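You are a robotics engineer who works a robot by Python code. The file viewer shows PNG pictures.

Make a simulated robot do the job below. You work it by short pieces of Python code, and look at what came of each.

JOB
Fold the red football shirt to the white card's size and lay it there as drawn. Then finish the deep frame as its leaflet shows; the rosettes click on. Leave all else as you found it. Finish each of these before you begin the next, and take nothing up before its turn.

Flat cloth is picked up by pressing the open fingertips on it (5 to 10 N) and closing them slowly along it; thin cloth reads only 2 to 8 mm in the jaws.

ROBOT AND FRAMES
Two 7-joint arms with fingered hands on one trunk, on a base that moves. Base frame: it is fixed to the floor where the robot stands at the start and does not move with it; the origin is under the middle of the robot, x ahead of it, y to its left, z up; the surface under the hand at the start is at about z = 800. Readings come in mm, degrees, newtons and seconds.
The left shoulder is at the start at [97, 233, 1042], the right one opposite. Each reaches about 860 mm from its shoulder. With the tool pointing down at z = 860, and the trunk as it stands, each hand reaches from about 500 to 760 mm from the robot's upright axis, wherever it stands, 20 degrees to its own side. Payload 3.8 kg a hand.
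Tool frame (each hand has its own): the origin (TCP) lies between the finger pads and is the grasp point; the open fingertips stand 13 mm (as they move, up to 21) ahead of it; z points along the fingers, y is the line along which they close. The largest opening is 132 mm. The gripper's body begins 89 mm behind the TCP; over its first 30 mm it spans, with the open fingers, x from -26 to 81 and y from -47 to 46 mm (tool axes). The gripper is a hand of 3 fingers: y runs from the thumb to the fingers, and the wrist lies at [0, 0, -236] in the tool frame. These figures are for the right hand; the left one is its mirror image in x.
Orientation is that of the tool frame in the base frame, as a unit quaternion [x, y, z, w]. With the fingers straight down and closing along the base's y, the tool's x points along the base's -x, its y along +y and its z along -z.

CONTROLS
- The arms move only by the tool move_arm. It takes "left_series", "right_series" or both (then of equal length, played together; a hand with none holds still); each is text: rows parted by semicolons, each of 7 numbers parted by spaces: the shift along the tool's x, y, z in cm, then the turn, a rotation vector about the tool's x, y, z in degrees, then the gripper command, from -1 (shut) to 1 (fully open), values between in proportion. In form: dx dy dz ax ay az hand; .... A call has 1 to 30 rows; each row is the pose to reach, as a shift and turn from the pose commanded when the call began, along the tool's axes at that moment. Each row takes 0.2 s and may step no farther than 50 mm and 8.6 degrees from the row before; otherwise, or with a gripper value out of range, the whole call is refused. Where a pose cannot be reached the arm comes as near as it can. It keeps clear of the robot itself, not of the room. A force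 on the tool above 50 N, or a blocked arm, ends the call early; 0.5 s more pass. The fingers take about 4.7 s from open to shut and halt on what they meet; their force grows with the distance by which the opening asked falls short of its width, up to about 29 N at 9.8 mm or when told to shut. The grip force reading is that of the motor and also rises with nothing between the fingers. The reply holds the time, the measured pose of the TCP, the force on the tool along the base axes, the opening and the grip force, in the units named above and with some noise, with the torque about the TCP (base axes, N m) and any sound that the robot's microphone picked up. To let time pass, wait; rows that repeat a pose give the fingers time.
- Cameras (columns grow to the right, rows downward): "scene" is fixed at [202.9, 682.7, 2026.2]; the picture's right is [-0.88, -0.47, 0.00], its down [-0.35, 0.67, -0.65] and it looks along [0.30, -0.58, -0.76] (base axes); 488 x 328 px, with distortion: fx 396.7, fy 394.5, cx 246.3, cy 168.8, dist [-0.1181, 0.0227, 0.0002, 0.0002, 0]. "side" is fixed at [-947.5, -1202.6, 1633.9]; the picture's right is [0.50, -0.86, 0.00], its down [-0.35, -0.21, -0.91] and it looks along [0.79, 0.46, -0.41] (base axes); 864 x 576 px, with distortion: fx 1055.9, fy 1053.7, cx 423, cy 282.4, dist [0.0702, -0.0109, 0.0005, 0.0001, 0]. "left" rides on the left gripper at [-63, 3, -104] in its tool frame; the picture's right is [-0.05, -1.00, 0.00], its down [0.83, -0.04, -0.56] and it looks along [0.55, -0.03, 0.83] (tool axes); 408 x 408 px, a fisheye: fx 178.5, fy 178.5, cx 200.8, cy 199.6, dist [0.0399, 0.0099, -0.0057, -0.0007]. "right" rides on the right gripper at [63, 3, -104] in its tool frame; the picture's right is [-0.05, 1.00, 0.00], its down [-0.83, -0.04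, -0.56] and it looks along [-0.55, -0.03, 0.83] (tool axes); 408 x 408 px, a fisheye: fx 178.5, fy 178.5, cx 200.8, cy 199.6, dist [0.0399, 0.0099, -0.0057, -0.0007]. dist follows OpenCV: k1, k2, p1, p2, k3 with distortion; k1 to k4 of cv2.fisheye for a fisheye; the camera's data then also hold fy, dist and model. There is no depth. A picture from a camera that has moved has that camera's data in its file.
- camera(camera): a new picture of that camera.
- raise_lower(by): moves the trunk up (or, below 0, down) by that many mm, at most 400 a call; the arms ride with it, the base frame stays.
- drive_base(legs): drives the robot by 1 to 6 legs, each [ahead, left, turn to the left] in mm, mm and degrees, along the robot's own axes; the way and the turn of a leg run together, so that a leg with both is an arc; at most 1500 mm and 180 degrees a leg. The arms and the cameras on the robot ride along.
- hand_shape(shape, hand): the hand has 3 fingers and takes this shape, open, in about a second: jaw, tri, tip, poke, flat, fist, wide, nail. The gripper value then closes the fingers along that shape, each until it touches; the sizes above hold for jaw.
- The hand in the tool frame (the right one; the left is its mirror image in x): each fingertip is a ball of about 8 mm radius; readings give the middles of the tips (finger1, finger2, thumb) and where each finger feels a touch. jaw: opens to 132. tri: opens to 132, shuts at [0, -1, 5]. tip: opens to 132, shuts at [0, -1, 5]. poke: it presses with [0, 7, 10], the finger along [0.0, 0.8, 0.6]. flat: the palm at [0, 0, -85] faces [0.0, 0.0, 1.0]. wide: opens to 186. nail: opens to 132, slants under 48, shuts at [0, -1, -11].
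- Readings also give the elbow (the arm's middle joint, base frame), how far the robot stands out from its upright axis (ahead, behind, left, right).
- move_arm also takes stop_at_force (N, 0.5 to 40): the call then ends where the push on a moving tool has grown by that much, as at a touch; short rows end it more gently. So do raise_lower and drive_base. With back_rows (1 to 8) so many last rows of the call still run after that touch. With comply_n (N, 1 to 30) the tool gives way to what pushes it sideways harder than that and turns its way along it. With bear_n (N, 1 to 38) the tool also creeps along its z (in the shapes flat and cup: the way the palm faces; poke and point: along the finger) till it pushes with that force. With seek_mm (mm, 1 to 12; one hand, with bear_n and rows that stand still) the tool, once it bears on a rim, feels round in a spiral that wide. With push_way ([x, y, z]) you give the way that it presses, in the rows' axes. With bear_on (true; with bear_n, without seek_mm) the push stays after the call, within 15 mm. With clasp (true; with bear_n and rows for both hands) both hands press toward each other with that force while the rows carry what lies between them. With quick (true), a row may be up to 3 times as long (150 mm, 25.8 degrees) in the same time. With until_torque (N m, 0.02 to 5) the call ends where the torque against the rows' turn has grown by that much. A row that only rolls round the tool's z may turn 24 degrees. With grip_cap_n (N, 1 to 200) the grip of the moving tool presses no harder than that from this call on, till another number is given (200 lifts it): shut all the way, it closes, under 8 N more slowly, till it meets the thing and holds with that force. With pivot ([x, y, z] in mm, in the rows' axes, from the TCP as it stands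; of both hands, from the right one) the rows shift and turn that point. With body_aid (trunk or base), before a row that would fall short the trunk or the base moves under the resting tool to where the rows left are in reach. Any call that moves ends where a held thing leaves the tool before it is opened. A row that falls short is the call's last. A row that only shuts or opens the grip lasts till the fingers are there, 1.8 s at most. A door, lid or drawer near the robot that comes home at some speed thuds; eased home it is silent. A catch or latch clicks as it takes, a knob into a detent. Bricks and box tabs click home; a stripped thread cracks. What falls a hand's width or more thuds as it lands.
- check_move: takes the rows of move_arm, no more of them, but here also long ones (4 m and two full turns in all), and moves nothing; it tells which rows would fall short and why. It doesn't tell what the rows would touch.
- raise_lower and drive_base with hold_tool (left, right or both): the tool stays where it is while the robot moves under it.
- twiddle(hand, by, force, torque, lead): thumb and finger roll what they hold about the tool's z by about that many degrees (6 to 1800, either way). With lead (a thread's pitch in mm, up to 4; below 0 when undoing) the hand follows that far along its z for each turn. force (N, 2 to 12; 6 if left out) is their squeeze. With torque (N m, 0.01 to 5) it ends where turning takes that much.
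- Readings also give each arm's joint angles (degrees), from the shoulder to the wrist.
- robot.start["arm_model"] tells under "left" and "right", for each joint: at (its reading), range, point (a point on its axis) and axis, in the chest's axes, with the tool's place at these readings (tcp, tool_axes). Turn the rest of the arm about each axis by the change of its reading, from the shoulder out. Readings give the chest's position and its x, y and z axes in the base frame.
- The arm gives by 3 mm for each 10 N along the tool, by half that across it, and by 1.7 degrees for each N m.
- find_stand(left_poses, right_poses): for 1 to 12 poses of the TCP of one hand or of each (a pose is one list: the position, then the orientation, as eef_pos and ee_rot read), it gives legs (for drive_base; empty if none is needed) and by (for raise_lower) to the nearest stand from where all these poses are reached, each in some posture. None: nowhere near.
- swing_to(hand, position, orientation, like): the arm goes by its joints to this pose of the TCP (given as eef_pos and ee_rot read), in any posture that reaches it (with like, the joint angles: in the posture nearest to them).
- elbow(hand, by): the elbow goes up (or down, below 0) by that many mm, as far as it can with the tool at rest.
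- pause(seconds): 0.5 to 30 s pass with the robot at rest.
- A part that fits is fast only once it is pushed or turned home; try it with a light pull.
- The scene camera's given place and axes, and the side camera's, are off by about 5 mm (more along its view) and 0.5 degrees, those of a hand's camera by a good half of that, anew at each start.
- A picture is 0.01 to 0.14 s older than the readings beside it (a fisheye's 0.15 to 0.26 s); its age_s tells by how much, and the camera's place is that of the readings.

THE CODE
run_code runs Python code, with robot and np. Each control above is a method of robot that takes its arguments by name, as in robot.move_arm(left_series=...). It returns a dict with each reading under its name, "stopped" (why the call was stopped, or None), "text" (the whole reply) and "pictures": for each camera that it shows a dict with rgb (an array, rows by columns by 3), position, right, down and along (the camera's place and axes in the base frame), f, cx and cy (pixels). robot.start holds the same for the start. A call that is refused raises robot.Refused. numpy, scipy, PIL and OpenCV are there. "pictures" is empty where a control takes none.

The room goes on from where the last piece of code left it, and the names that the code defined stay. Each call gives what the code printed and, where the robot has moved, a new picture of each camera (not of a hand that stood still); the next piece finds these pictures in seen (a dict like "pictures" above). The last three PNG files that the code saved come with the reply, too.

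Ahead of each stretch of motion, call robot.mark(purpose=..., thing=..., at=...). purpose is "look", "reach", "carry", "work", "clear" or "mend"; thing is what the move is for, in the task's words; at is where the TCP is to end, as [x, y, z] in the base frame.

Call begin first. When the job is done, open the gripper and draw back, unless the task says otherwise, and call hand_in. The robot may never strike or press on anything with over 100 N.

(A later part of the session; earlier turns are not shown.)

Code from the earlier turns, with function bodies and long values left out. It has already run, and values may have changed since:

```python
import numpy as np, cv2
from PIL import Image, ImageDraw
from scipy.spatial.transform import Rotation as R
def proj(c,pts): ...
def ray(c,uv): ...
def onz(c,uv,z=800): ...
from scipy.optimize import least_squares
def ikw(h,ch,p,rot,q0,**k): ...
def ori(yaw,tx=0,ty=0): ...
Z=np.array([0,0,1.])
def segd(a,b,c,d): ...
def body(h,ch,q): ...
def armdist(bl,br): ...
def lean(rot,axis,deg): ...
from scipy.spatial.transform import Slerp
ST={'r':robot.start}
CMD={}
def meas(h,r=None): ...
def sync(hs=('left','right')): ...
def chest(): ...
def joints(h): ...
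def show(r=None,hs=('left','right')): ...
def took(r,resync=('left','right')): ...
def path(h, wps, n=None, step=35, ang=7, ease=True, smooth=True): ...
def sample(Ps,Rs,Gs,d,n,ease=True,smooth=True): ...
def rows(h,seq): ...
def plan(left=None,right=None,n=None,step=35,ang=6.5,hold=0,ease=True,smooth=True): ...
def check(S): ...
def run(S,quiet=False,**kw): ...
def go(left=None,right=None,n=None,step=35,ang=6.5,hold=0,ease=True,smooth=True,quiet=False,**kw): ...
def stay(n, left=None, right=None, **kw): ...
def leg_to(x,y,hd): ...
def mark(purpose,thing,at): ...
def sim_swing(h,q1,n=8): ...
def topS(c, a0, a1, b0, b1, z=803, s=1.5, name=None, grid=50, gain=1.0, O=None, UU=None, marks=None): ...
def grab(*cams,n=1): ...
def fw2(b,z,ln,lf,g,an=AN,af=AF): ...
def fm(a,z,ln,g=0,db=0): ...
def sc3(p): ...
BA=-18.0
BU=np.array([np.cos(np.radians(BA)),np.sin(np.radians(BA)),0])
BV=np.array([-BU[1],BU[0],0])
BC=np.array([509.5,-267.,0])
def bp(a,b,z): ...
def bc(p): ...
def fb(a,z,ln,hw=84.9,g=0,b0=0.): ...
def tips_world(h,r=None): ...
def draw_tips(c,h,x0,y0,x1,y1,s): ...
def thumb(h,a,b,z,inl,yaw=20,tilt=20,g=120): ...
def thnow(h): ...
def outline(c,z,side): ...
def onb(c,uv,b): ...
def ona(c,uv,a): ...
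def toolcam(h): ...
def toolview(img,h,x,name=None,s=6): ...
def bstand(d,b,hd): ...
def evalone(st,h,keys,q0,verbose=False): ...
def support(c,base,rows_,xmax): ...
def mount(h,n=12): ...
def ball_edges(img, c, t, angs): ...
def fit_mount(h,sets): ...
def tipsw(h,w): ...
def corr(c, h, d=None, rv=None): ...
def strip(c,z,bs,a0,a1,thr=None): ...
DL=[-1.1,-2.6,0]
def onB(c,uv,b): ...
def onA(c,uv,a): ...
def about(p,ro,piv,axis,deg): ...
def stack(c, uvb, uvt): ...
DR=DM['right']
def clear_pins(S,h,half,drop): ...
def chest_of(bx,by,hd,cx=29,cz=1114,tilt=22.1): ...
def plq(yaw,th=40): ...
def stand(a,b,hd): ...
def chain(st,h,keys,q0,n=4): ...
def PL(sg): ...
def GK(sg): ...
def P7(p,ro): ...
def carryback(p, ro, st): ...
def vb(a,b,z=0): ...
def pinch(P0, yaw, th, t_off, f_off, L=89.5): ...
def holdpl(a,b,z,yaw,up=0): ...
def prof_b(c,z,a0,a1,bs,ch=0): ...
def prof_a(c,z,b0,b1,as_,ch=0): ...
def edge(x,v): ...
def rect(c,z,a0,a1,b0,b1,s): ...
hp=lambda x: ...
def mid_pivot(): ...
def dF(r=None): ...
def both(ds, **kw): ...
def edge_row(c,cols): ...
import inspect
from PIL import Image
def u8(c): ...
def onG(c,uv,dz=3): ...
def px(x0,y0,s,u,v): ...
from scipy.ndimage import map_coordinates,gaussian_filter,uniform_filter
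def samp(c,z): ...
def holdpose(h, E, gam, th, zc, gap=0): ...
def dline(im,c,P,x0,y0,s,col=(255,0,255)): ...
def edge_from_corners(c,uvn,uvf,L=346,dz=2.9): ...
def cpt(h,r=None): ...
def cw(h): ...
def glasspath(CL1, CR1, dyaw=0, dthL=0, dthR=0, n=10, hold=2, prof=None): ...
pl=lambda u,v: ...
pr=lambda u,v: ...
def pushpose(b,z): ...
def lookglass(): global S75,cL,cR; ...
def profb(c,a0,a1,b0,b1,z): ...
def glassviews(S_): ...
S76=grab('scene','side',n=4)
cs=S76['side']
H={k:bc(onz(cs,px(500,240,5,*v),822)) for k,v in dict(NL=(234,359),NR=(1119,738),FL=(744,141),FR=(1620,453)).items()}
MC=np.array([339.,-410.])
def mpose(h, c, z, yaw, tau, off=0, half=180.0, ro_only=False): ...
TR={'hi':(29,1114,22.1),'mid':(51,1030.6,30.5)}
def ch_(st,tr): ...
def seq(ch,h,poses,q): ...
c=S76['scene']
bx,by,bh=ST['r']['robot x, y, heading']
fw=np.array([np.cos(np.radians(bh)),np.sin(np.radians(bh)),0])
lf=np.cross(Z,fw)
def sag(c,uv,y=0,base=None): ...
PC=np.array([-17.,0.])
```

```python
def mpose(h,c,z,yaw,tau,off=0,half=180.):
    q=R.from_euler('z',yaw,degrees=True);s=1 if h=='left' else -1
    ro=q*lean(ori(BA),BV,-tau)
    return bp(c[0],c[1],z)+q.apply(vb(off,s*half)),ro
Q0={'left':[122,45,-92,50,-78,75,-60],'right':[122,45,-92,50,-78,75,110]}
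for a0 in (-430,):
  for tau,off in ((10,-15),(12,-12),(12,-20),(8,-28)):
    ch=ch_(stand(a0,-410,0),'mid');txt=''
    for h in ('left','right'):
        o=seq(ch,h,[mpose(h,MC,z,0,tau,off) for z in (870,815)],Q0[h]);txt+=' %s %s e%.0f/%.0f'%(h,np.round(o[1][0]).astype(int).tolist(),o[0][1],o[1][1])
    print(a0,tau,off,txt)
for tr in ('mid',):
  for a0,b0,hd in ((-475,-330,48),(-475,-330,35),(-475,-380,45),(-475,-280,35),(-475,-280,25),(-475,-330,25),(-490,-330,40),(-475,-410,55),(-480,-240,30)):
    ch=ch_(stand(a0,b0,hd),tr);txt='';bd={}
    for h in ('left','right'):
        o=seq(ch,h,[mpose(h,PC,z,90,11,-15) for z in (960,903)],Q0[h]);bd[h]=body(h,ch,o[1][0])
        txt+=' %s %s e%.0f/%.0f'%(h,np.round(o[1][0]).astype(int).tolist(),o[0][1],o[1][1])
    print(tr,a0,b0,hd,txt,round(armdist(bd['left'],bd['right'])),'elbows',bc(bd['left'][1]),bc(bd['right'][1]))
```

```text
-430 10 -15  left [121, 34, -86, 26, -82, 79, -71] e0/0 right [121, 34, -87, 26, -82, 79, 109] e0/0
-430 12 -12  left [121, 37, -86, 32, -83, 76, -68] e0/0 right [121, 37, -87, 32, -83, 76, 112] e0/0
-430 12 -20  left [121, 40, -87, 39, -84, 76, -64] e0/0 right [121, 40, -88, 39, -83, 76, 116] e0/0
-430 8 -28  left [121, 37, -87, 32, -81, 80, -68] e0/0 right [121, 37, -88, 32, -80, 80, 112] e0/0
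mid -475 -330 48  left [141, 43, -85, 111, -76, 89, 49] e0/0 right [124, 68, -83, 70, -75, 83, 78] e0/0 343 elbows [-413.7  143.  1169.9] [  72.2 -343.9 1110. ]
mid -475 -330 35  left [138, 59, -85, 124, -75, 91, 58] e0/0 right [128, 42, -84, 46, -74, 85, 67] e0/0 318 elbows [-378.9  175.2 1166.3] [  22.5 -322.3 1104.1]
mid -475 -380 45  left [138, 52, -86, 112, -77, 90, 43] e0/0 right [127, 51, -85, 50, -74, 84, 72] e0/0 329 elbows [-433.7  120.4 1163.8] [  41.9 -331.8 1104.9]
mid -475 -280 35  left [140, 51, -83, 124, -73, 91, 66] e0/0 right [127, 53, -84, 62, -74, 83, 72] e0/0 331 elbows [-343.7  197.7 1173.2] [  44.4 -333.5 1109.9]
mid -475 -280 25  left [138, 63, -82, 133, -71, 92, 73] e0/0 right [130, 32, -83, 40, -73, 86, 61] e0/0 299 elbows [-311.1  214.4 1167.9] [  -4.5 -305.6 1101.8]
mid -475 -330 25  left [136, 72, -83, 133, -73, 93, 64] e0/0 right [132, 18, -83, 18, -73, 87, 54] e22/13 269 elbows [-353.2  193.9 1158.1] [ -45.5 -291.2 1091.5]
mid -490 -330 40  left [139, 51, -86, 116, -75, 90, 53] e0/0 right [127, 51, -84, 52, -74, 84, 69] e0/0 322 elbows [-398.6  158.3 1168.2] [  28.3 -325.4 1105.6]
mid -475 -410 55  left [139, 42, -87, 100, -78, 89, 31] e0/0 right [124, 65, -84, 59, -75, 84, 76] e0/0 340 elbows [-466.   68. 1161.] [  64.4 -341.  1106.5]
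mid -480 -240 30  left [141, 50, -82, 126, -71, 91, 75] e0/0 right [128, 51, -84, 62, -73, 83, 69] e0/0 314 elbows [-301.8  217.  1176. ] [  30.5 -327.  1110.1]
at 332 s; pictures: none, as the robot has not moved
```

```python
sync();bx,by,bh=ST['r']['robot x, y, heading']
stD=stand(-430,-410,0)
TAU=11;OFF=-14
rdy={h:carryback(*mpose(h,MC,972,0,TAU,-75),stD) for h in ('left','right')}
print({h:bc(v[0]) for h,v in rdy.items()})
def mix(r0,r1,t): return Slerp([0,1],R.concatenate([r0,r1]))(t)
pr0,rr0=CMD['right'];pl0,rl0=CMD['left']
S=plan(left=[(pl0+vb(10,-10,6),mix(rl0,rdy['left'][1],0.1),120),(rdy['left'][0],rdy['left'][1],72)],
       right=[(pr0+vb(2,-8,35),mix(rr0,rdy['right'][1],0.06),120),(rdy['right'][0],rdy['right'][1],72)],step=36,ang=7.5)
for a,b in zip(S['left'],S['right']): print(bc(a[0]),bc(b[0]))
r=check(S)
```

```text
{'left': array([122.3, -67.9, 972. ]), 'right': array([ 111.6, -427.7,  972. ])}
[-15.  103.5 964.4] [ -17.4 -126.5  911.8]
[ -8.3  96.8 968.2] [ -15.9 -132.1  933.6]
[8.000e-01 8.680e+01 9.689e+02] [ -12.5 -142.2  940.6]
[ 10.2  76.3 969.5] [  -7.8 -154.8  946.7]
[ 19.9  65.2 970.1] [  -1.9 -169.8  952. ]
[ 29.7  53.5 970.5] [   5.2 -187.4  956.6]
[ 39.9  41.3 970.9] [  13.6 -207.5  960.5]
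[ 50.4  28.4 971.3] [  23.2 -230.1  963.7]
[ 61.1  14.7 971.5] [  34.2 -255.4  966.4]
[7.220e+01 4.000e-01 9.717e+02] [  46.4 -283.3  968.5]
[ 83.7 -14.8 971.8] [  60.  -313.9  970. ]
[ 95.5 -30.7 971.9] [  74.9 -347.1  971.1]
[107.8 -47.5 972. ] [  91.2 -383.   971.8]
[117.7 -61.3 972. ] [ 105.  -413.3  972. ]
[122.3 -67.9 972. ] [ 111.6 -427.7  972. ]
check: every row is in reach
left fingertips at the last pose, as now bent (base frame): [[640.0, -310.0, 969.0], [617.0, -302.0, 965.0], [582.0, -435.0, 968.0]]
right fingertips at the last pose, as now bent (base frame): [[498.0, -640.0, 964.0], [520.0, -649.0, 968.0], [462.0, -774.0, 967.0]]
at 332 s; pictures: scene, side
```

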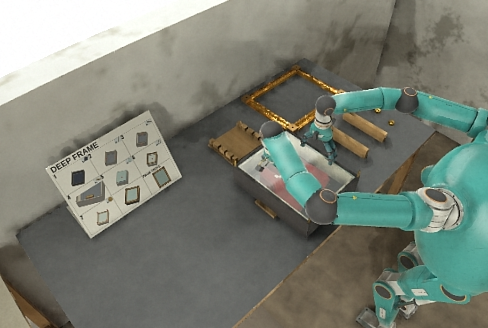

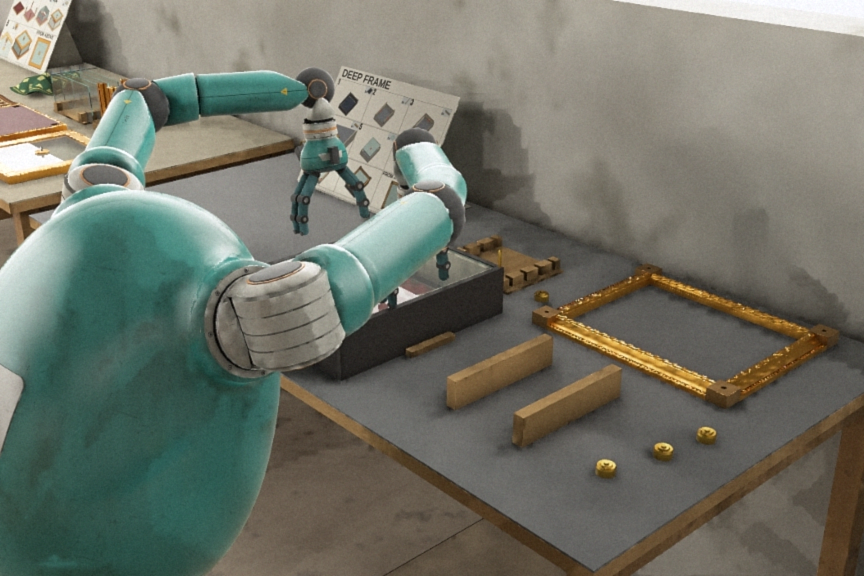

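```python
for h in S: S[h]=[(p,ro,64 if g==72 else g) for p,ro,g in S[h]]
mark('clear','glass',S['right'][1][0])
S1={h:s for h,s in S.items()}
mark('reach','gilt moulding',rdy['right'][0])
r=run(S1)
if not r['stopped']:
    r=took(robot.raise_lower(by=-80,hold_tool='both'));show(r);print(r['chest position'],r['chest axes'][0],r['stands out'],r['robot x, y, heading'])
    print([bc(CMD[h][0]) for h in CMD],leg_to(*stD))
```

```text
t 335.2 stopped: None
  left [604.4, -370.2, 971.6] F [0.3, 0.1, -0.1] T [-0.01, 0.04, -0.02] w 64.0 gf 0.0 q [114, 44, -77, 52, -89, 86, -58]
  right [484.4, -708.9, 971.0] F [-0.3, -0.4, 0.8] T [0.09, -0.03, 0.01] w 64.0 gf 0.1 q [114, 45, -76, 52, -90, 86, 122]
  | left joints allow a turn about the tool's z of: [110.0, -230.0]
  | right joints allow a turn about the tool's z of: [50.0, -290.0]
t 336.9 stopped: None
  left [604.4, -369.2, 972.8] F [0.5, 0.2, 0.0] T [-0.03, 0.08, -0.02] w 64.0 gf 0.1 q [130, 50, -75, 55, -88, 95, -56]
  right [485.3, -708.4, 972.5] F [-0.3, -0.7, 0.4] T [0.13, -0.04, 0.02] w 64.0 gf 0.1 q [129, 49, -72, 54, -90, 96, 123]
[-62.9, -322.7, 1032.8] [0.8135, -0.2875, -0.5056] [760.0, 280.0, 380.0, 390.0] [-109.2, -304.9, -19.7]
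[array([121.8, -67.9, 972.8]), array([ 113.4, -427.3,  972.5])] [149.4075499917667, -180.57629431204924, 1.6999999999999993]
at 337 s; pictures: scene, right, left, side
```

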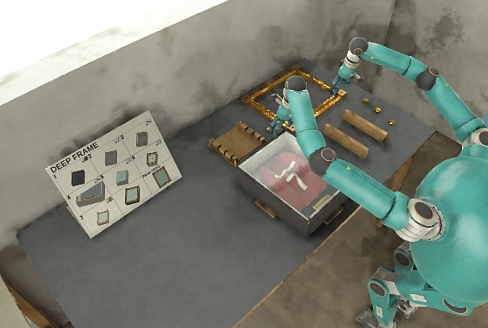

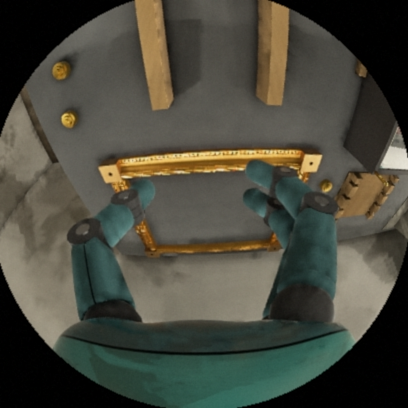

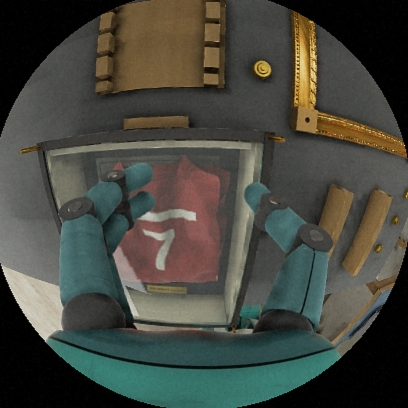

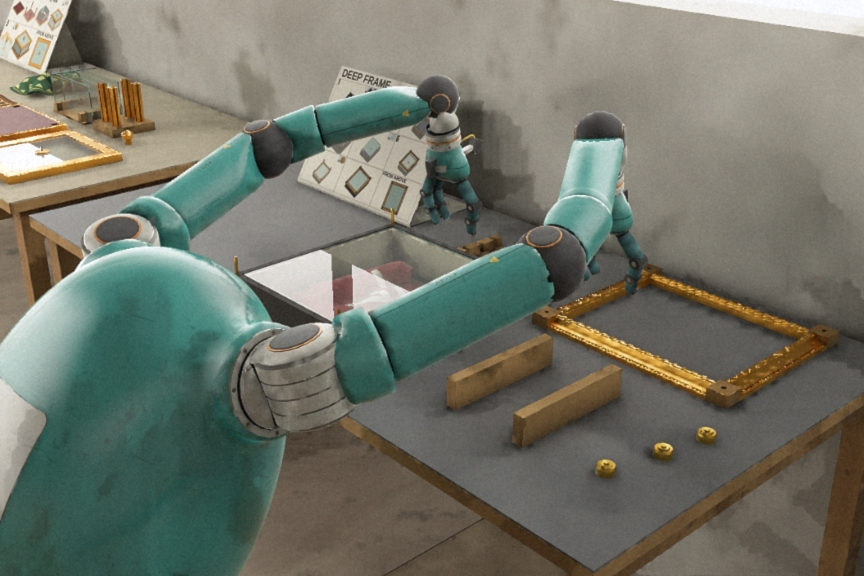

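```python
S77=grab(n=3);c=S77['scene']
im=Image.fromarray(u8(c)).crop((340,130,488,328)).resize((888,1188),Image.LANCZOS);d=ImageDraw.Draw(im)
b0=np.array([bx,by,0])
for x in (100,130,160,190):
    for z in (700,750,800,850,900,950):
        (u,v),=proj(c,[b0+fw*x+Z*z]);u=(u-340+.5)*6;v=(v-130+.5)*6;d.ellipse([u-3,v-3,u+3,v+3],fill=(255,255,0) if z!=800 else (255,0,0));d.text((u+4,v),'%d'%x,fill=(255,255,255))
im.save('a.png')
Image.fromarray(np.hstack([u8(S77['left']),u8(S77['right'])])).resize((1632,816),Image.LANCZOS).save('c.png')
```

```text
at 337 s; pictures: a.png, c.png
```

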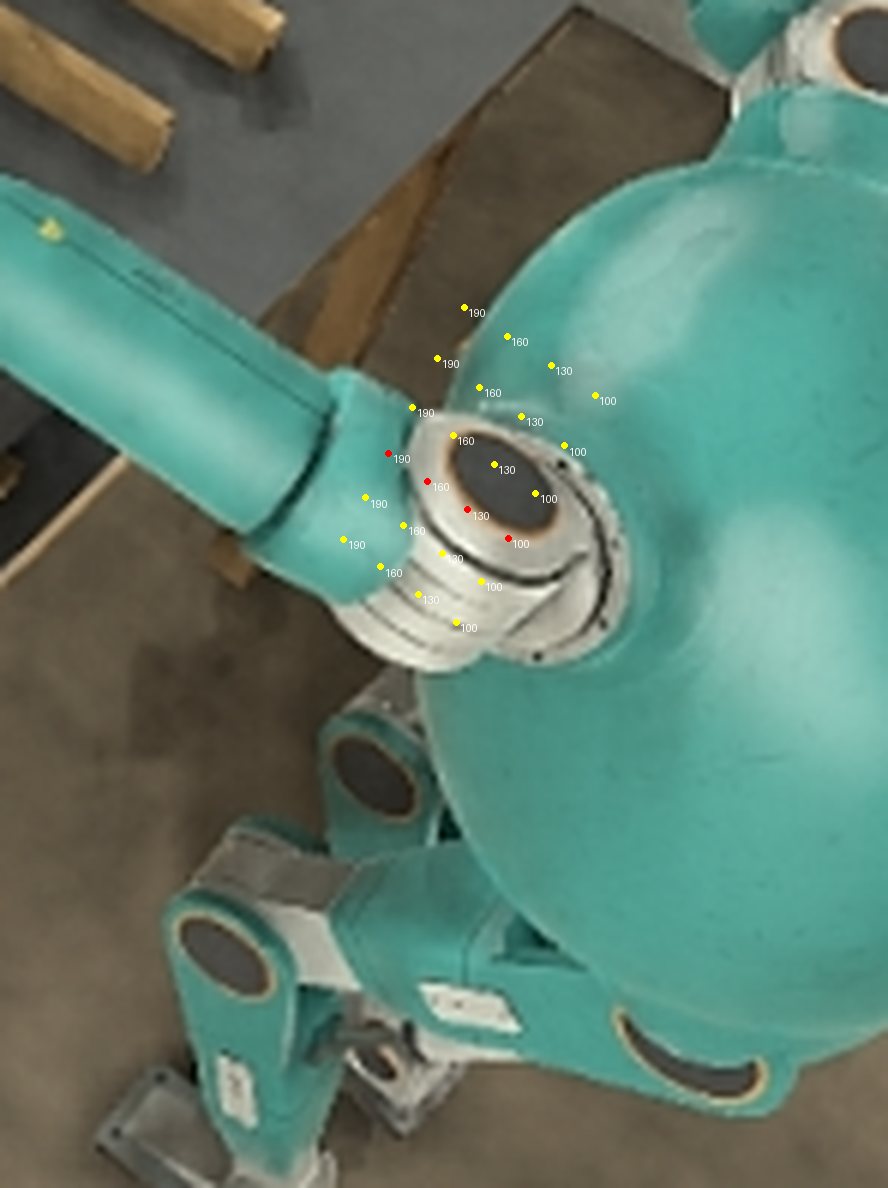

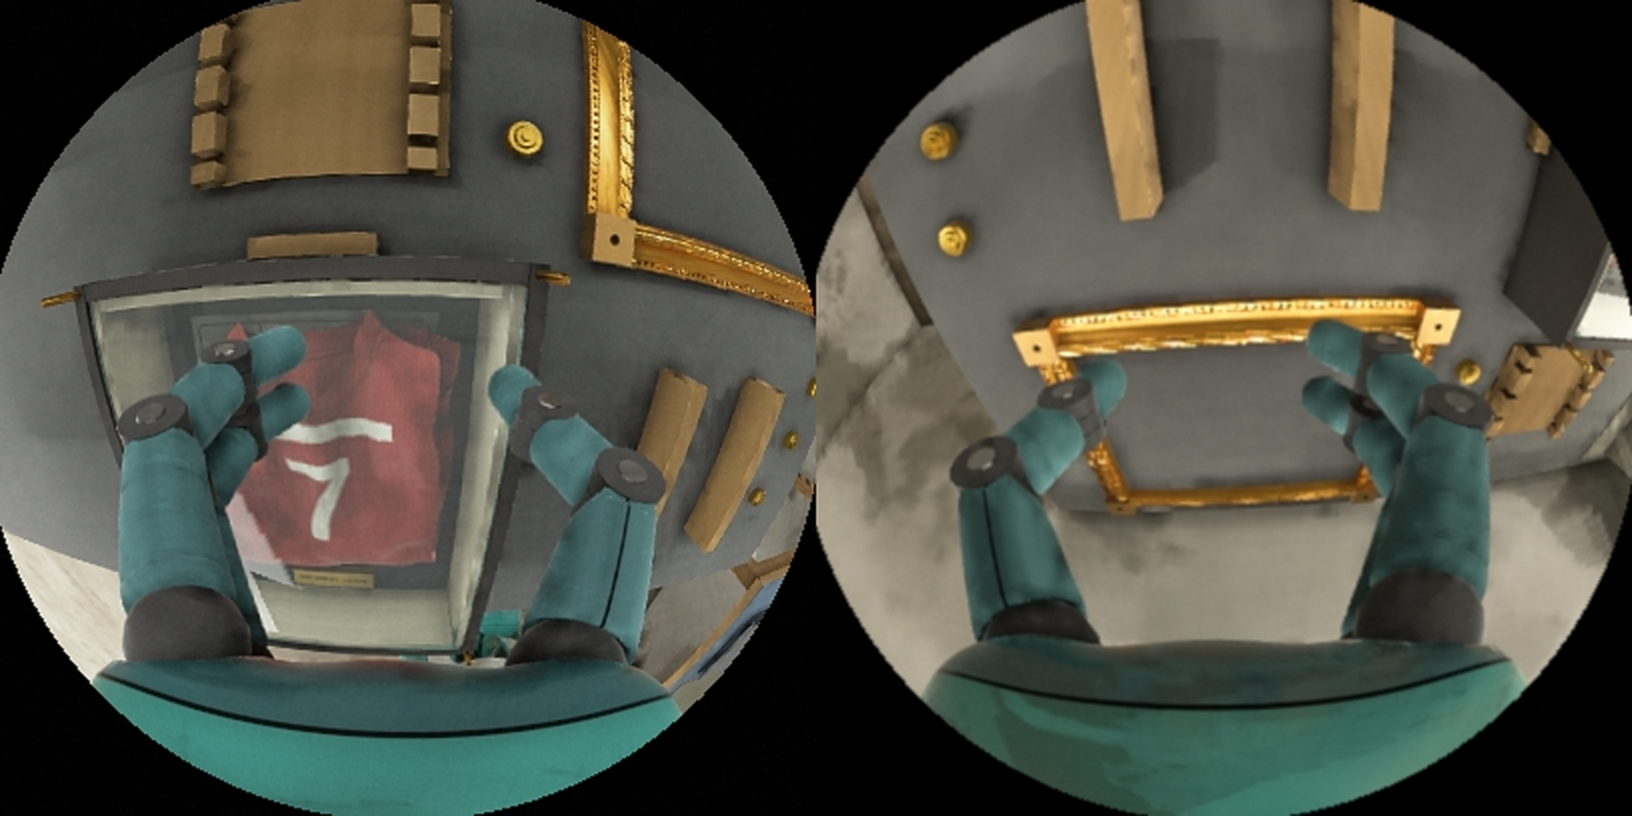

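```python
chM=chest();chH=(np.array([-82.9,-315.8,1114.8]),np.array([[0.8741,-0.3089,-0.3749],[0.3332,0.9429,0.0],[0.3534,-0.1249,0.9271]]).T)
obs=[]
for u,v in [(700,165),(620,190),(560,232),(510,285),(470,345),(445,405),(417,680),(428,745),(450,808),(480,865),(520,918),(585,970),(650,1003),(740,1028),(830,1035)]: obs.append((chM,S77['scene'],px(340,130,6,u,v)))
for u,v in [(1420,432),(1370,450),(1320,490),(1290,530),(1244,700),(1252,745),(1275,795),(1310,835),(1360,865),(1420,878)]: obs.append((chH,S76['scene'],px(0,0,3,u,v)))
for uv in [(0,275),(30,230),(65,203),(120,192),(180,203),(225,232),(250,262),(280,380),(275,430),(265,470),(245,515),(215,555),(195,575)]: obs.append((chH,S76['side'],uv))
for uv in [(0,335),(30,298),(70,265),(140,247),(200,262),(245,290),(268,318),(283,450),(275,490),(258,530),(225,572)]: obs.append((chM,S77['side'],uv))
L_=[(ch[1].T@(np.asarray(c['position'])-ch[0]),ch[1].T@np.ravel(ray(c,uv))) for ch,c,uv in obs]
def res(x):
    Q=R.from_euler('y',x[5],degrees=True).as_matrix();out=[]
    for o,d in L_:
        o2=Q.T@(o-[x[0],x[6],x[1]])/x[2:5];d2=Q.T@d/x[2:5];d2/=np.linalg.norm(d2);out.append((np.linalg.norm(o2-(o2@d2)*d2)-1)*200)
    return out
f=least_squares(res,[-30,-150,190,200,300,0,0]);print(np.round(f.x,1),np.round(res(f.x)))
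x=f.x;th,ph=np.meshgrid(np.linspace(0,np.pi,300),np.linspace(0,2*np.pi,300))
E=np.stack([np.sin(th)*np.cos(ph)*x[2],np.sin(th)*np.sin(ph)*x[3],np.cos(th)*x[4]],-1).reshape(-1,3)@R.from_euler('y',x[5],degrees=True).as_matrix().T+[x[0],0,x[1]]
for nm,ch in (('mid',chM),('hi',chH)):
    W=E@ch[1].T+ch[0]-b0;F,Lf,Zz=W@fw,W@lf,W[:,2]
    for z0,z1 in ((760,802),(802,925)):
        m=(Zz>z0)&(Zz<z1);print(nm,z1,[(a,round((F[m]*np.cos(np.radians(a))+Lf[m]*np.sin(np.radians(a))).max())) for a in (0,15,30,45,60,75,90)])
```

```text
[  -2.6 -176.3  186.4  221.7  269.7    0.3    2.1] [ 3.  5.  4.  3.  2. -0. -2. -0.  1.  1.  1. -2. -3. -3.  3.  1. -0. -3.
 -5.  1.  2.  2.  0. -1.  2. -9.  1.  4. -1. -4. -3. -1.  0.  1.  2.  3.
  1.  1. -0.  2.  5. -0. -6. -2.  2. -1.  0. -1. -9.]
mid 802 [(0, 126), (15, 130), (30, 140), (45, 154), (60, 172), (75, 191), (90, 208)]
mid 925 [(0, 167), (15, 169), (30, 176), (45, 186), (60, 197), (75, 209), (90, 220)]
hi 802 [(0, 88), (15, 92), (30, 102), (45, 119), (60, 139), (75, 159), (90, 179)]
hi 925 [(0, 147), (15, 150), (30, 160), (45, 174), (60, 190), (75, 205), (90, 219)]
at 337 s; pictures: none, as the robot has not moved
```

```python
mark('reach','gilt moulding',mpose('right',MC,972,0,TAU,-75)[0])
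r=took(robot.drive_base(legs=[leg_to(*stD)]));show(r);print(r['robot x, y, heading'],stD,[bc(CMD[h][0]) for h in CMD],r['chest position'])
```

```text
t 339.5 stopped: None
  left [688.2, -571.6, 971.9] F [0.5, 0.2, -0.1] T [-0.02, 0.08, -0.02] w 64.0 gf 0.0 q [130, 50, -75, 55, -88, 95, -56]
  right [579.0, -913.6, 971.0] F [-0.3, -0.7, 0.9] T [0.13, -0.02, 0.02] w 64.0 gf 0.0 q [129, 50, -72, 54, -90, 96, 124]
[-28.5, -529.2, -17.5] (-26.15126970064445, -524.0558640997856, -18.0) [array([ 264.1, -234.5,  971.9]), array([ 265.9, -593.5,  971. ])] [19.4, -545.2, 1033.4]
at 339 s; pictures: scene, right, left, side
```

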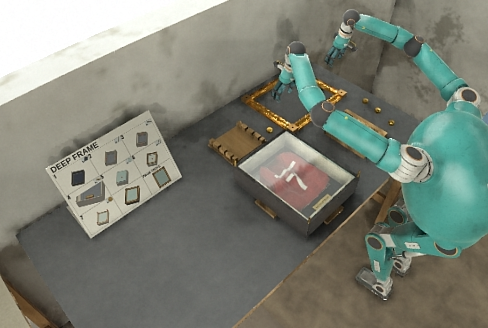

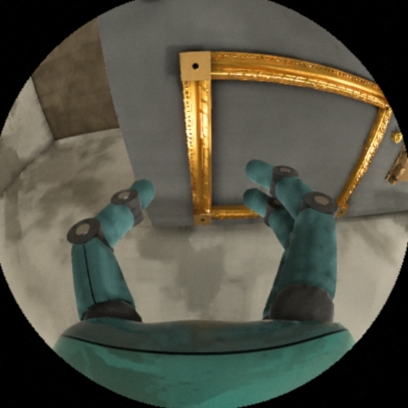

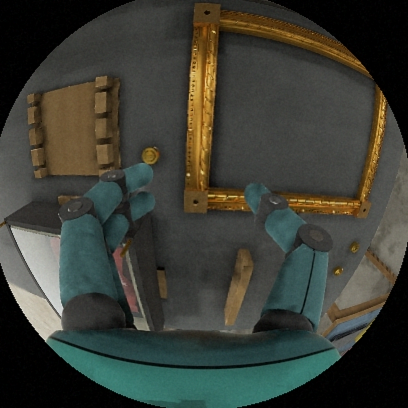

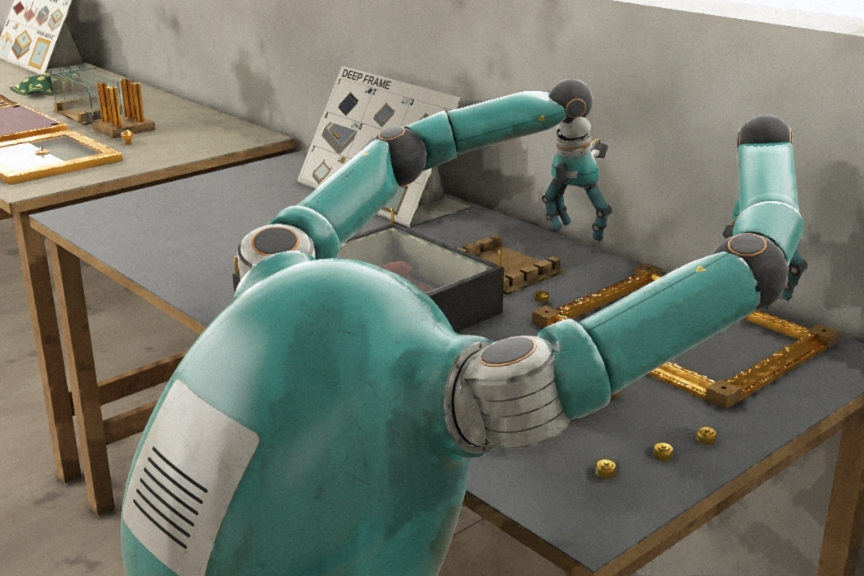

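```python
S78=grab('left','right',n=3);cR=corr(S78['right'],'right',DR);cL=corr(S78['left'],'left',DL)
def darkspot(c,uv,r=4):
    g=np.asarray(c['rgb'],float).sum(2);u0,v0=int(round(uv[0])),int(round(uv[1]))
    w=g[v0-r:v0+r+1,u0-r:u0+r+1];j,i=np.unravel_index(gaussian_filter(w,0.7).argmin(),w.shape);u0+=i-r;v0+=j-r
    w=g[v0-r:v0+r+1,u0-r:u0+r+1];k=np.clip(0.5*(np.median(w)+w.min())+0.25*(np.median(w)-w.min())-w,0,None);V,U_=np.mgrid[-r:r+1,-r:r+1];k=k*(V**2+U_**2<=r*r)
    return np.array([u0+(k*U_).sum()/k.sum(),v0+(k*V).sum()/k.sum()])
for nm,c,pts,zs in (('L',cL,[(195,202),(206,13),(364,209)],(822,827,830)),('R',cR,[(195,66),(203,218)],(818,822))):
    uv=[darkspot(c,p,3) for p in pts];print(nm,np.round(uv,1).tolist())
    for z in zs: print('  ',z,[bc(onz(c,p,z))[:2].tolist() for p in uv])
a=topS(cL,150,520,-300,-160,z=822,s=2.5,O=BC,UU=BU,grid=20);b=topS(cR,150,520,-660,-520,z=818,s=2.5,O=BC,UU=BU,grid=20)
Image.fromarray(np.hstack([np.array(a),np.array(b)])).save('a.png')
```

```text
L [[195.0, 201.6], [206.5, 12.2], [364.0, 209.9]]
   822 [[192.1, -232.3], [490.7, -234.4], [188.6, -607.4]]
   827 [[194.2, -232.3], [487.2, -234.3], [190.8, -600.3]]
   830 [[195.5, -232.4], [485.1, -234.3], [192.2, -596.1]]
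R [[195.0, 65.7], [202.1, 219.5]]
   818 [[194.1, -595.2], [487.2, -597.9]]
   822 [[194.0, -595.1], [482.2, -597.8]]
at 339 s; pictures: a.png
```

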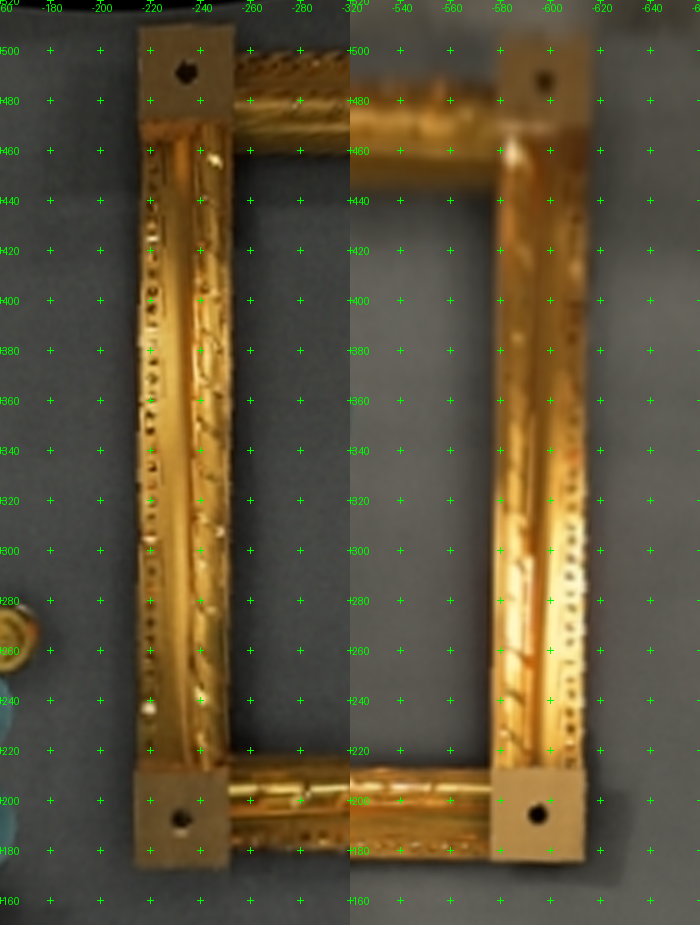

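```python
MY=-0.45
def gp(h,z,off=OFF,tau=TAU):
    c={'left':(340.6,-233.3),'right':(340.1,-596.5)}[h];q=R.from_euler('z',MY,degrees=True)
    return bp(c[0],c[1],z)+q.apply(vb(off,0)),q*lean(ori(BA),BV,-tau)
TB={'left':806.,'right':797.5}
W={h:[gp(h,TB[h]+80,OFF-12)+(58,),gp(h,TB[h]+28)+(58,)] for h in ('left','right')}
S=plan(W['left'],W['right'],step=30,hold=2);r=check(S)
if 'every row' in r['text']:
    mark('reach','gilt moulding',gp('right',TB['right']+17)[0])
    run(S);F0={h:np.array(ST['r'][h+'_mean force']) for h in ('left','right')};print(ST['r']['chest position'])
    S79=grab('left','right',n=2);cR=corr(S79['right'],'right',DR);cL=corr(S79['left'],'left',DL)
    Image.fromarray(np.hstack([u8(cL),u8(cR)])).resize((1632,816),Image.LANCZOS).save('c.png')
```

```text
check: every row is in reach
left fingertips at the last pose, as now bent (base frame): [[772.0, -555.0, 831.0], [750.0, -548.0, 827.0], [735.0, -629.0, 830.0]]
right fingertips at the last pose, as now bent (base frame): [[638.0, -894.0, 819.0], [660.0, -901.0, 823.0], [623.0, -974.0, 822.0]]
t 341.5 stopped: None
  left [747.4, -589.4, 833.7] F [0.5, 0.2, 0.2] T [-0.03, 0.09, -0.02] w 58.0 gf 0.0 q [120, 34, -77, 26, -91, 82, -72]
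  right [634.8, -934.5, 826.1] F [-0.1, -0.6, 0.4] T [0.12, 0.0, 0.03] w 57.6 gf 0.1 q [118, 35, -75, 29, -93, 81, 111]
  | left_mean force: [0.55, 0.04, 0.1]
  | right_mean force: [0.01, -0.48, 0.6]
  | left joints allow a turn about the tool's z of: [100.0, -240.0]
  | right joints allow a turn about the tool's z of: [60.0, -280.0]
[19.3, -545.2, 1033.5]
at 341 s; pictures: scene, right, left, side, c.png
```

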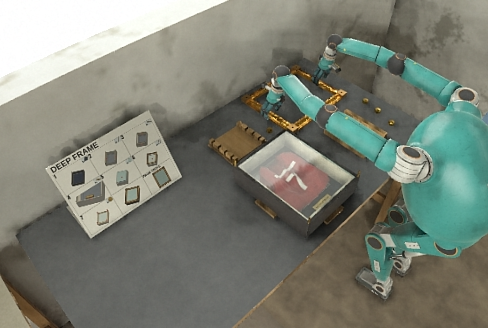

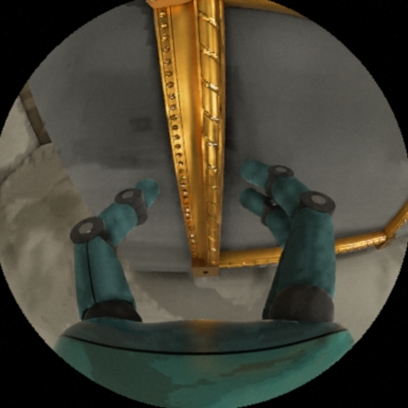

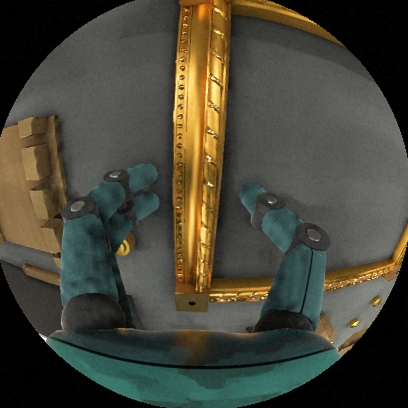

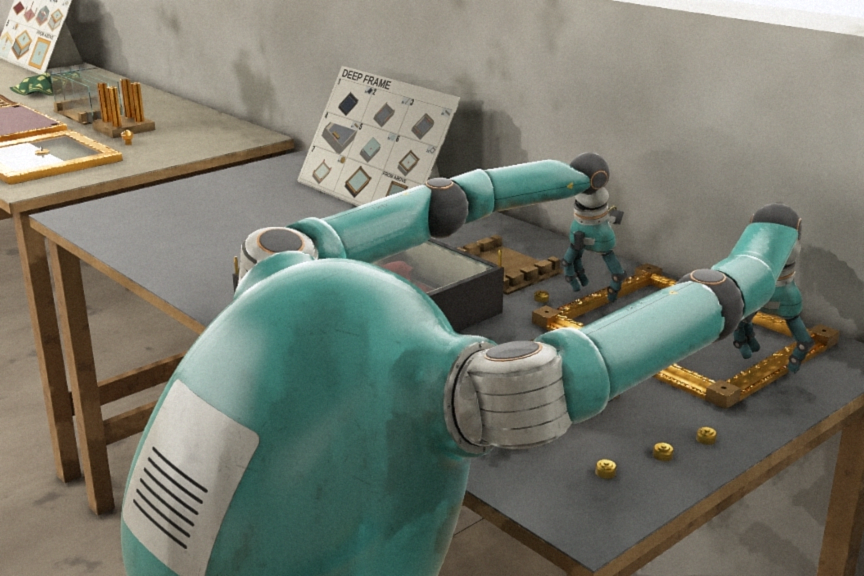

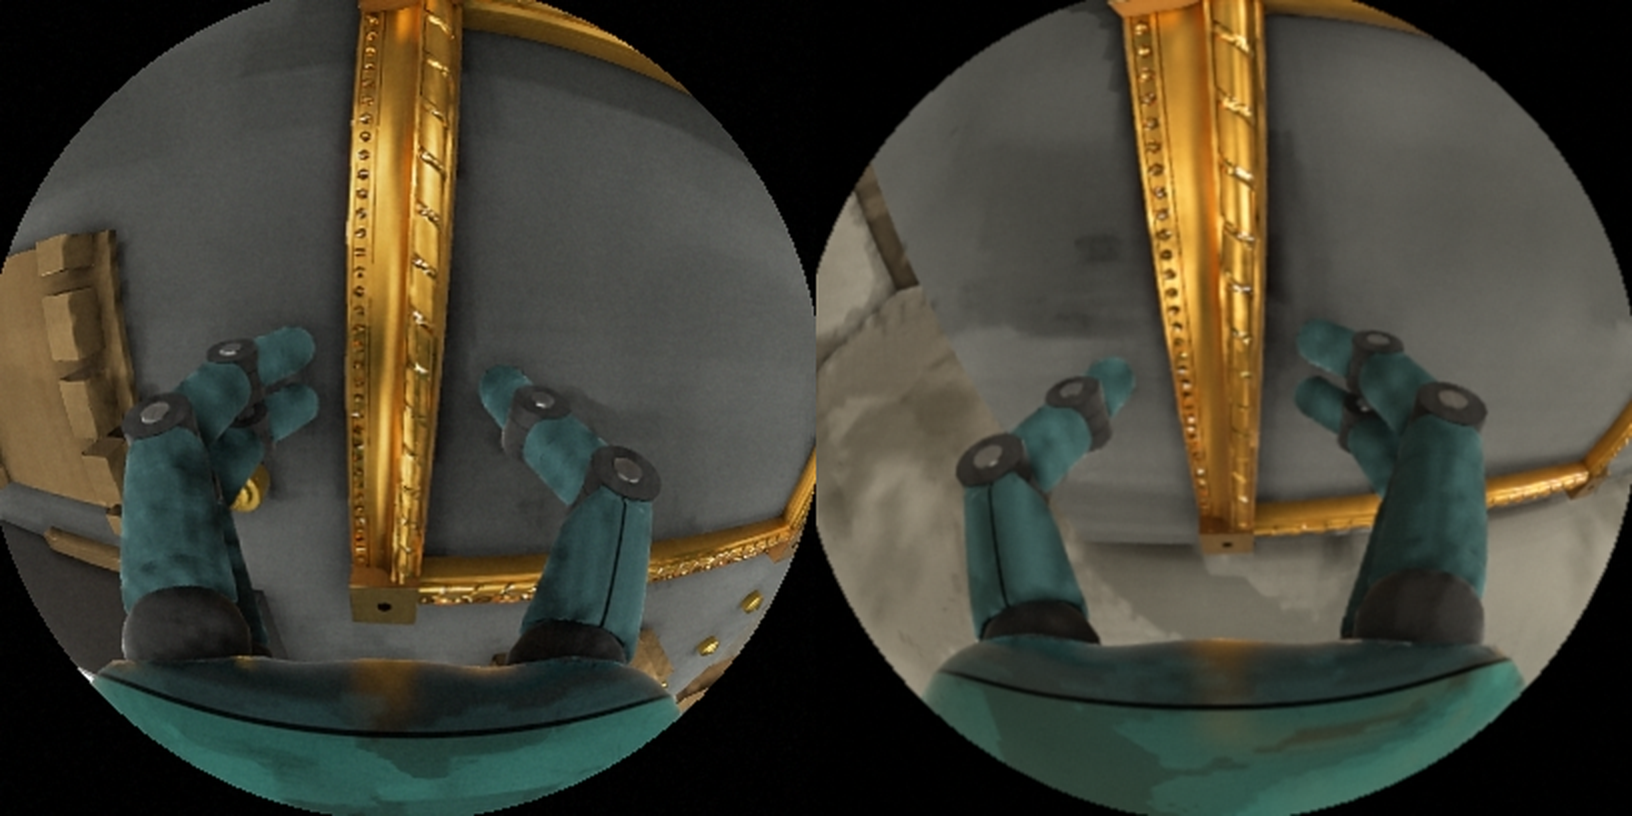

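```python
for nm,c,z in (('L',cL,820),('R',cR,811)):
    bs,p=profb(c,300,350,(-260 if nm=='L' else -623),(-205 if nm=='L' else -570),z);y=p[:,0]-p[:,2];m=y>0.4*np.median(y[len(y)//2-30:len(y)//2+30]);print(nm,'bar edges',bs[m][0],bs[m][-1],'mid',(bs[m][0]+bs[m][-1])/2,[bc(t) for t in tips_world('left' if nm=='L' else 'right')])
S={h:[(CMD[h][0]-Z*d,CMD[h][1],58) for d in (2.5,5,7,8.5,9.7,10.9,12.1,13.3,14.5)] for h in ('left','right')}
run(S,stop_at_force=1.8);dF()
```

```text
L bar edges -249.5 -214.5 mid -232.0 [array([ 338.6, -195.4,  831. ]), array([ 315.8, -196. ,  826.7]), array([ 326. , -271.6,  829.6])]
R bar edges -614.25 -578.5 mid -596.375 [array([ 314.8, -559.7,  819.2]), array([ 338.4, -558.9,  823.7]), array([ 326.8, -634.5,  821. ])]
** ended off plan
t 343.9 stopped: stopped in row 9 (left hand): the force on the tool changed by as much as was asked; the commanded pose now lies on the row's line, as far along as the tool got
  left [747.0, -589.1, 822.1] F [0.2, 0.3, 1.8] T [0.06, 0.06, -0.01] w 57.8 gf 0.0 q [119, 33, -77, 26, -91, 80, -72]
  right [634.8, -935.7, 812.2] F [-0.4, -0.5, 0.7] T [0.09, -0.05, 0.01] w 57.6 gf 0.0 q [117, 35, -75, 29, -94, 80, 111]
  | left_touch: [-, [15.9, 38.0, 15.0], -]
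  | left joints allow a turn about the tool's z of: [100.0, -240.0]
  | right joints allow a turn about the tool's z of: [60.0, -280.0]
  | stopped in row 9 (left hand): the force on the tool changed by as much as was asked; the commanded pose now lies on the row's line, as far along as the tool got
   left [ 325.4 -232.9  822.1] dF [-0.4  0.1  1.7] T [ 0.04  0.08 -0.01]
   right [ 325.8 -597.3  812.2] dF [-0.4 -0.1  0.1] T [ 0.1  -0.02  0.01]
at 344 s; pictures: scene, right, left, side
```

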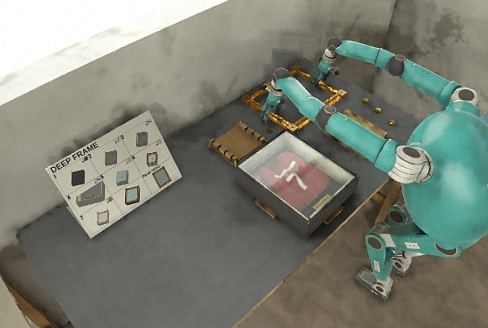

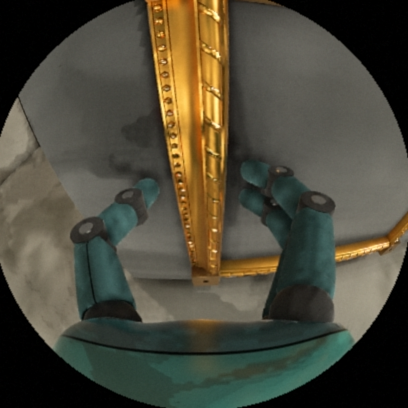

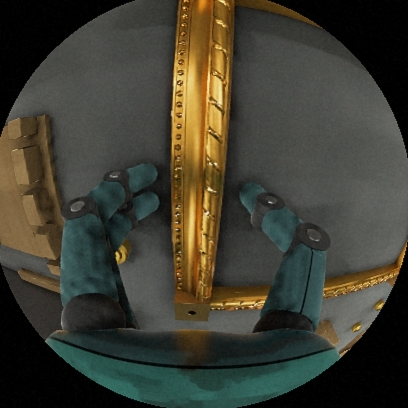

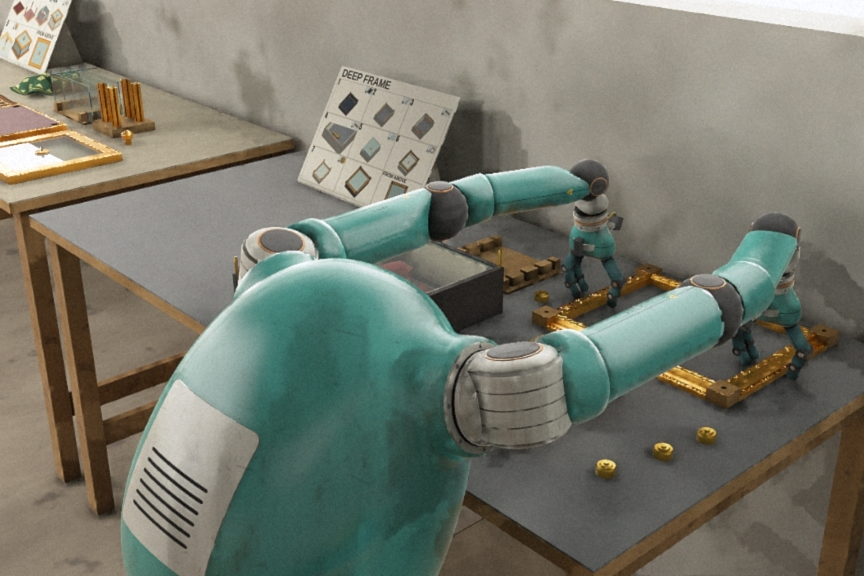

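```python
S={'left':[(CMD['left'][0]+vb(0,1.2,1.0),CMD['left'][1],58)]*5,'right':[(CMD['right'][0]+vb(0,0.9,-d),CMD['right'][1],58) for d in (1,2,3,4,5)]}
run(S,stop_at_force=1.8);dF()
```

```text
** ended off plan
t 345.2 stopped: stopped in row 4 (right hand): the force on the tool changed by as much as was asked; the commanded pose now lies on the row's line, as far along as the tool got
  left [747.9, -588.5, 822.3] F [0.4, 0.2, 0.1] T [-0.02, 0.08, -0.02] w 57.6 gf 0.0 q [119, 33, -77, 26, -91, 80, -72]
  right [635.4, -934.4, 812.3] F [-0.5, -1.0, 2.4] T [0.17, -0.02, 0.01] w 57.6 gf 0.1 q [117, 35, -75, 29, -94, 80, 111]
  | right_touch: [[15.9, 37.2, 15.1], -, -]
  | left joints allow a turn about the tool's z of: [100.0, -240.0]
  | right joints allow a turn about the tool's z of: [60.0, -280.0]
  | stopped in row 4 (right hand): the force on the tool changed by as much as was asked; the commanded pose now lies on the row's line, as far along as the tool got
   left [ 326.1 -232.1  822.3] dF [-0.2  0.1  0. ] T [-0.04  0.07 -0.02]
   right [ 326.  -595.8  812.3] dF [-0.3 -0.7  1.8] T [0.17 0.03 0.01]
at 345 s; pictures: scene, side
```

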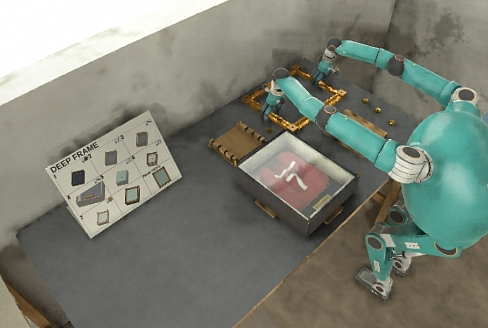

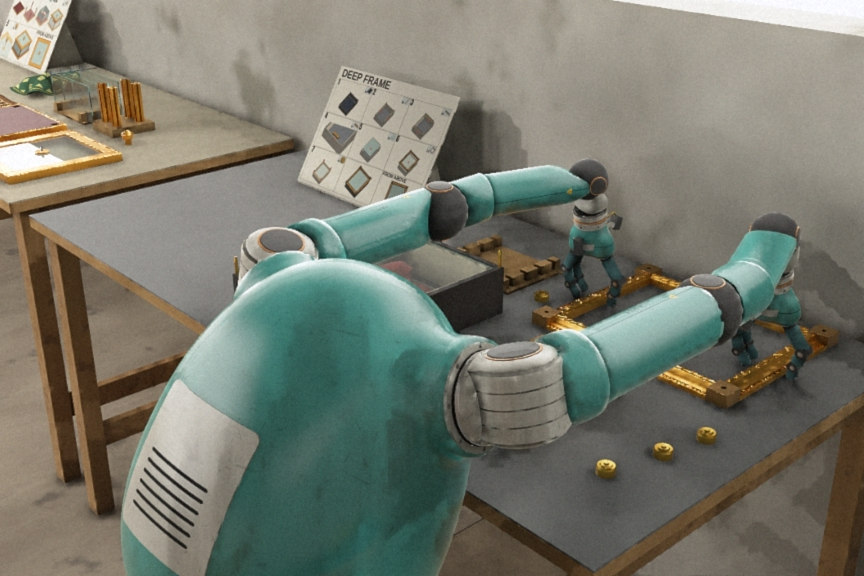

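```python
mark('reach','gilt moulding',CMD['right'][0])
CMD['right']=(CMD['right'][0],CMD['right'][1])
S={'left':[(CMD['left'][0],CMD['left'][1],g) for g in (40,20,20,20)],'right':[(CMD['right'][0]+Z*0.5,CMD['right'][1],g) for g in (40,20,20,20)]}
run(S,grip_cap_n=24);dF()
def touches(h):
    p,ro=meas(h);return [None if t is None else bc(p+ro.apply(t)) for t in ST['r'].get(h+'_touch',[None]*3)]
for h in ('left','right'): print(h,touches(h),[bc(t) for t in tips_world(h)])
```

```text
t 347.0 stopped: None
  left [748.2, -588.4, 822.7] F [0.3, -0.2, 1.3] T [0.13, -0.02, -0.02] w 33.4 gf 23.6 q [119, 33, -77, 26, -91, 80, -72]
  right [635.4, -934.1, 812.5] F [0.2, 0.0, 1.4] T [0.03, 0.02, 0.0] w 32.8 gf 9.5 q [117, 35, -75, 29, -94, 80, 111]
  | left_mean force: [0.34, -0.1, 1.03]
  | left_touch: [[-12.0, 20.5, 11.9], [11.2, 20.0, 7.2], [-0.4, -16.2, 4.5]]
  | right_mean force: [0.11, -0.29, 1.29]
  | right_touch: [[12.4, 17.7, 5.3], [-10.2, 18.4, 6.4], [1.3, -19.5, 8.6]]
  | left joints allow a turn about the tool's z of: [100.0, -240.0]
  | right joints allow a turn about the tool's z of: [60.0, -280.0]
   left [ 326.3 -231.9  822.7] dF [-0.2 -0.2  0.9] T [ 0.13  0.02 -0.02]
   right [ 325.9 -595.5  812.5] dF [0.  0.2 0.7] T [0.02 0.03 0.  ]
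left [array([ 340.6, -211.5,  813.4]), array([ 316.9, -211.8,  813.6]), array([ 327.5, -248.1,  818.3])] [array([ 339.2, -210.1,  821.7]), array([ 315.5, -206.9,  815.8]), array([ 327. , -254.3,  819.9])]
right [array([ 314.8, -577.8,  804.9]), array([ 337.2, -577.2,  808.1]), array([ 326.1, -615.1,  803.9])] [array([ 316. , -571.5,  804.8]), array([ 338.5, -572. ,  809.5]), array([ 326.5, -620.2,  810.3])]
at 347 s; pictures: scene, right, left, side
```

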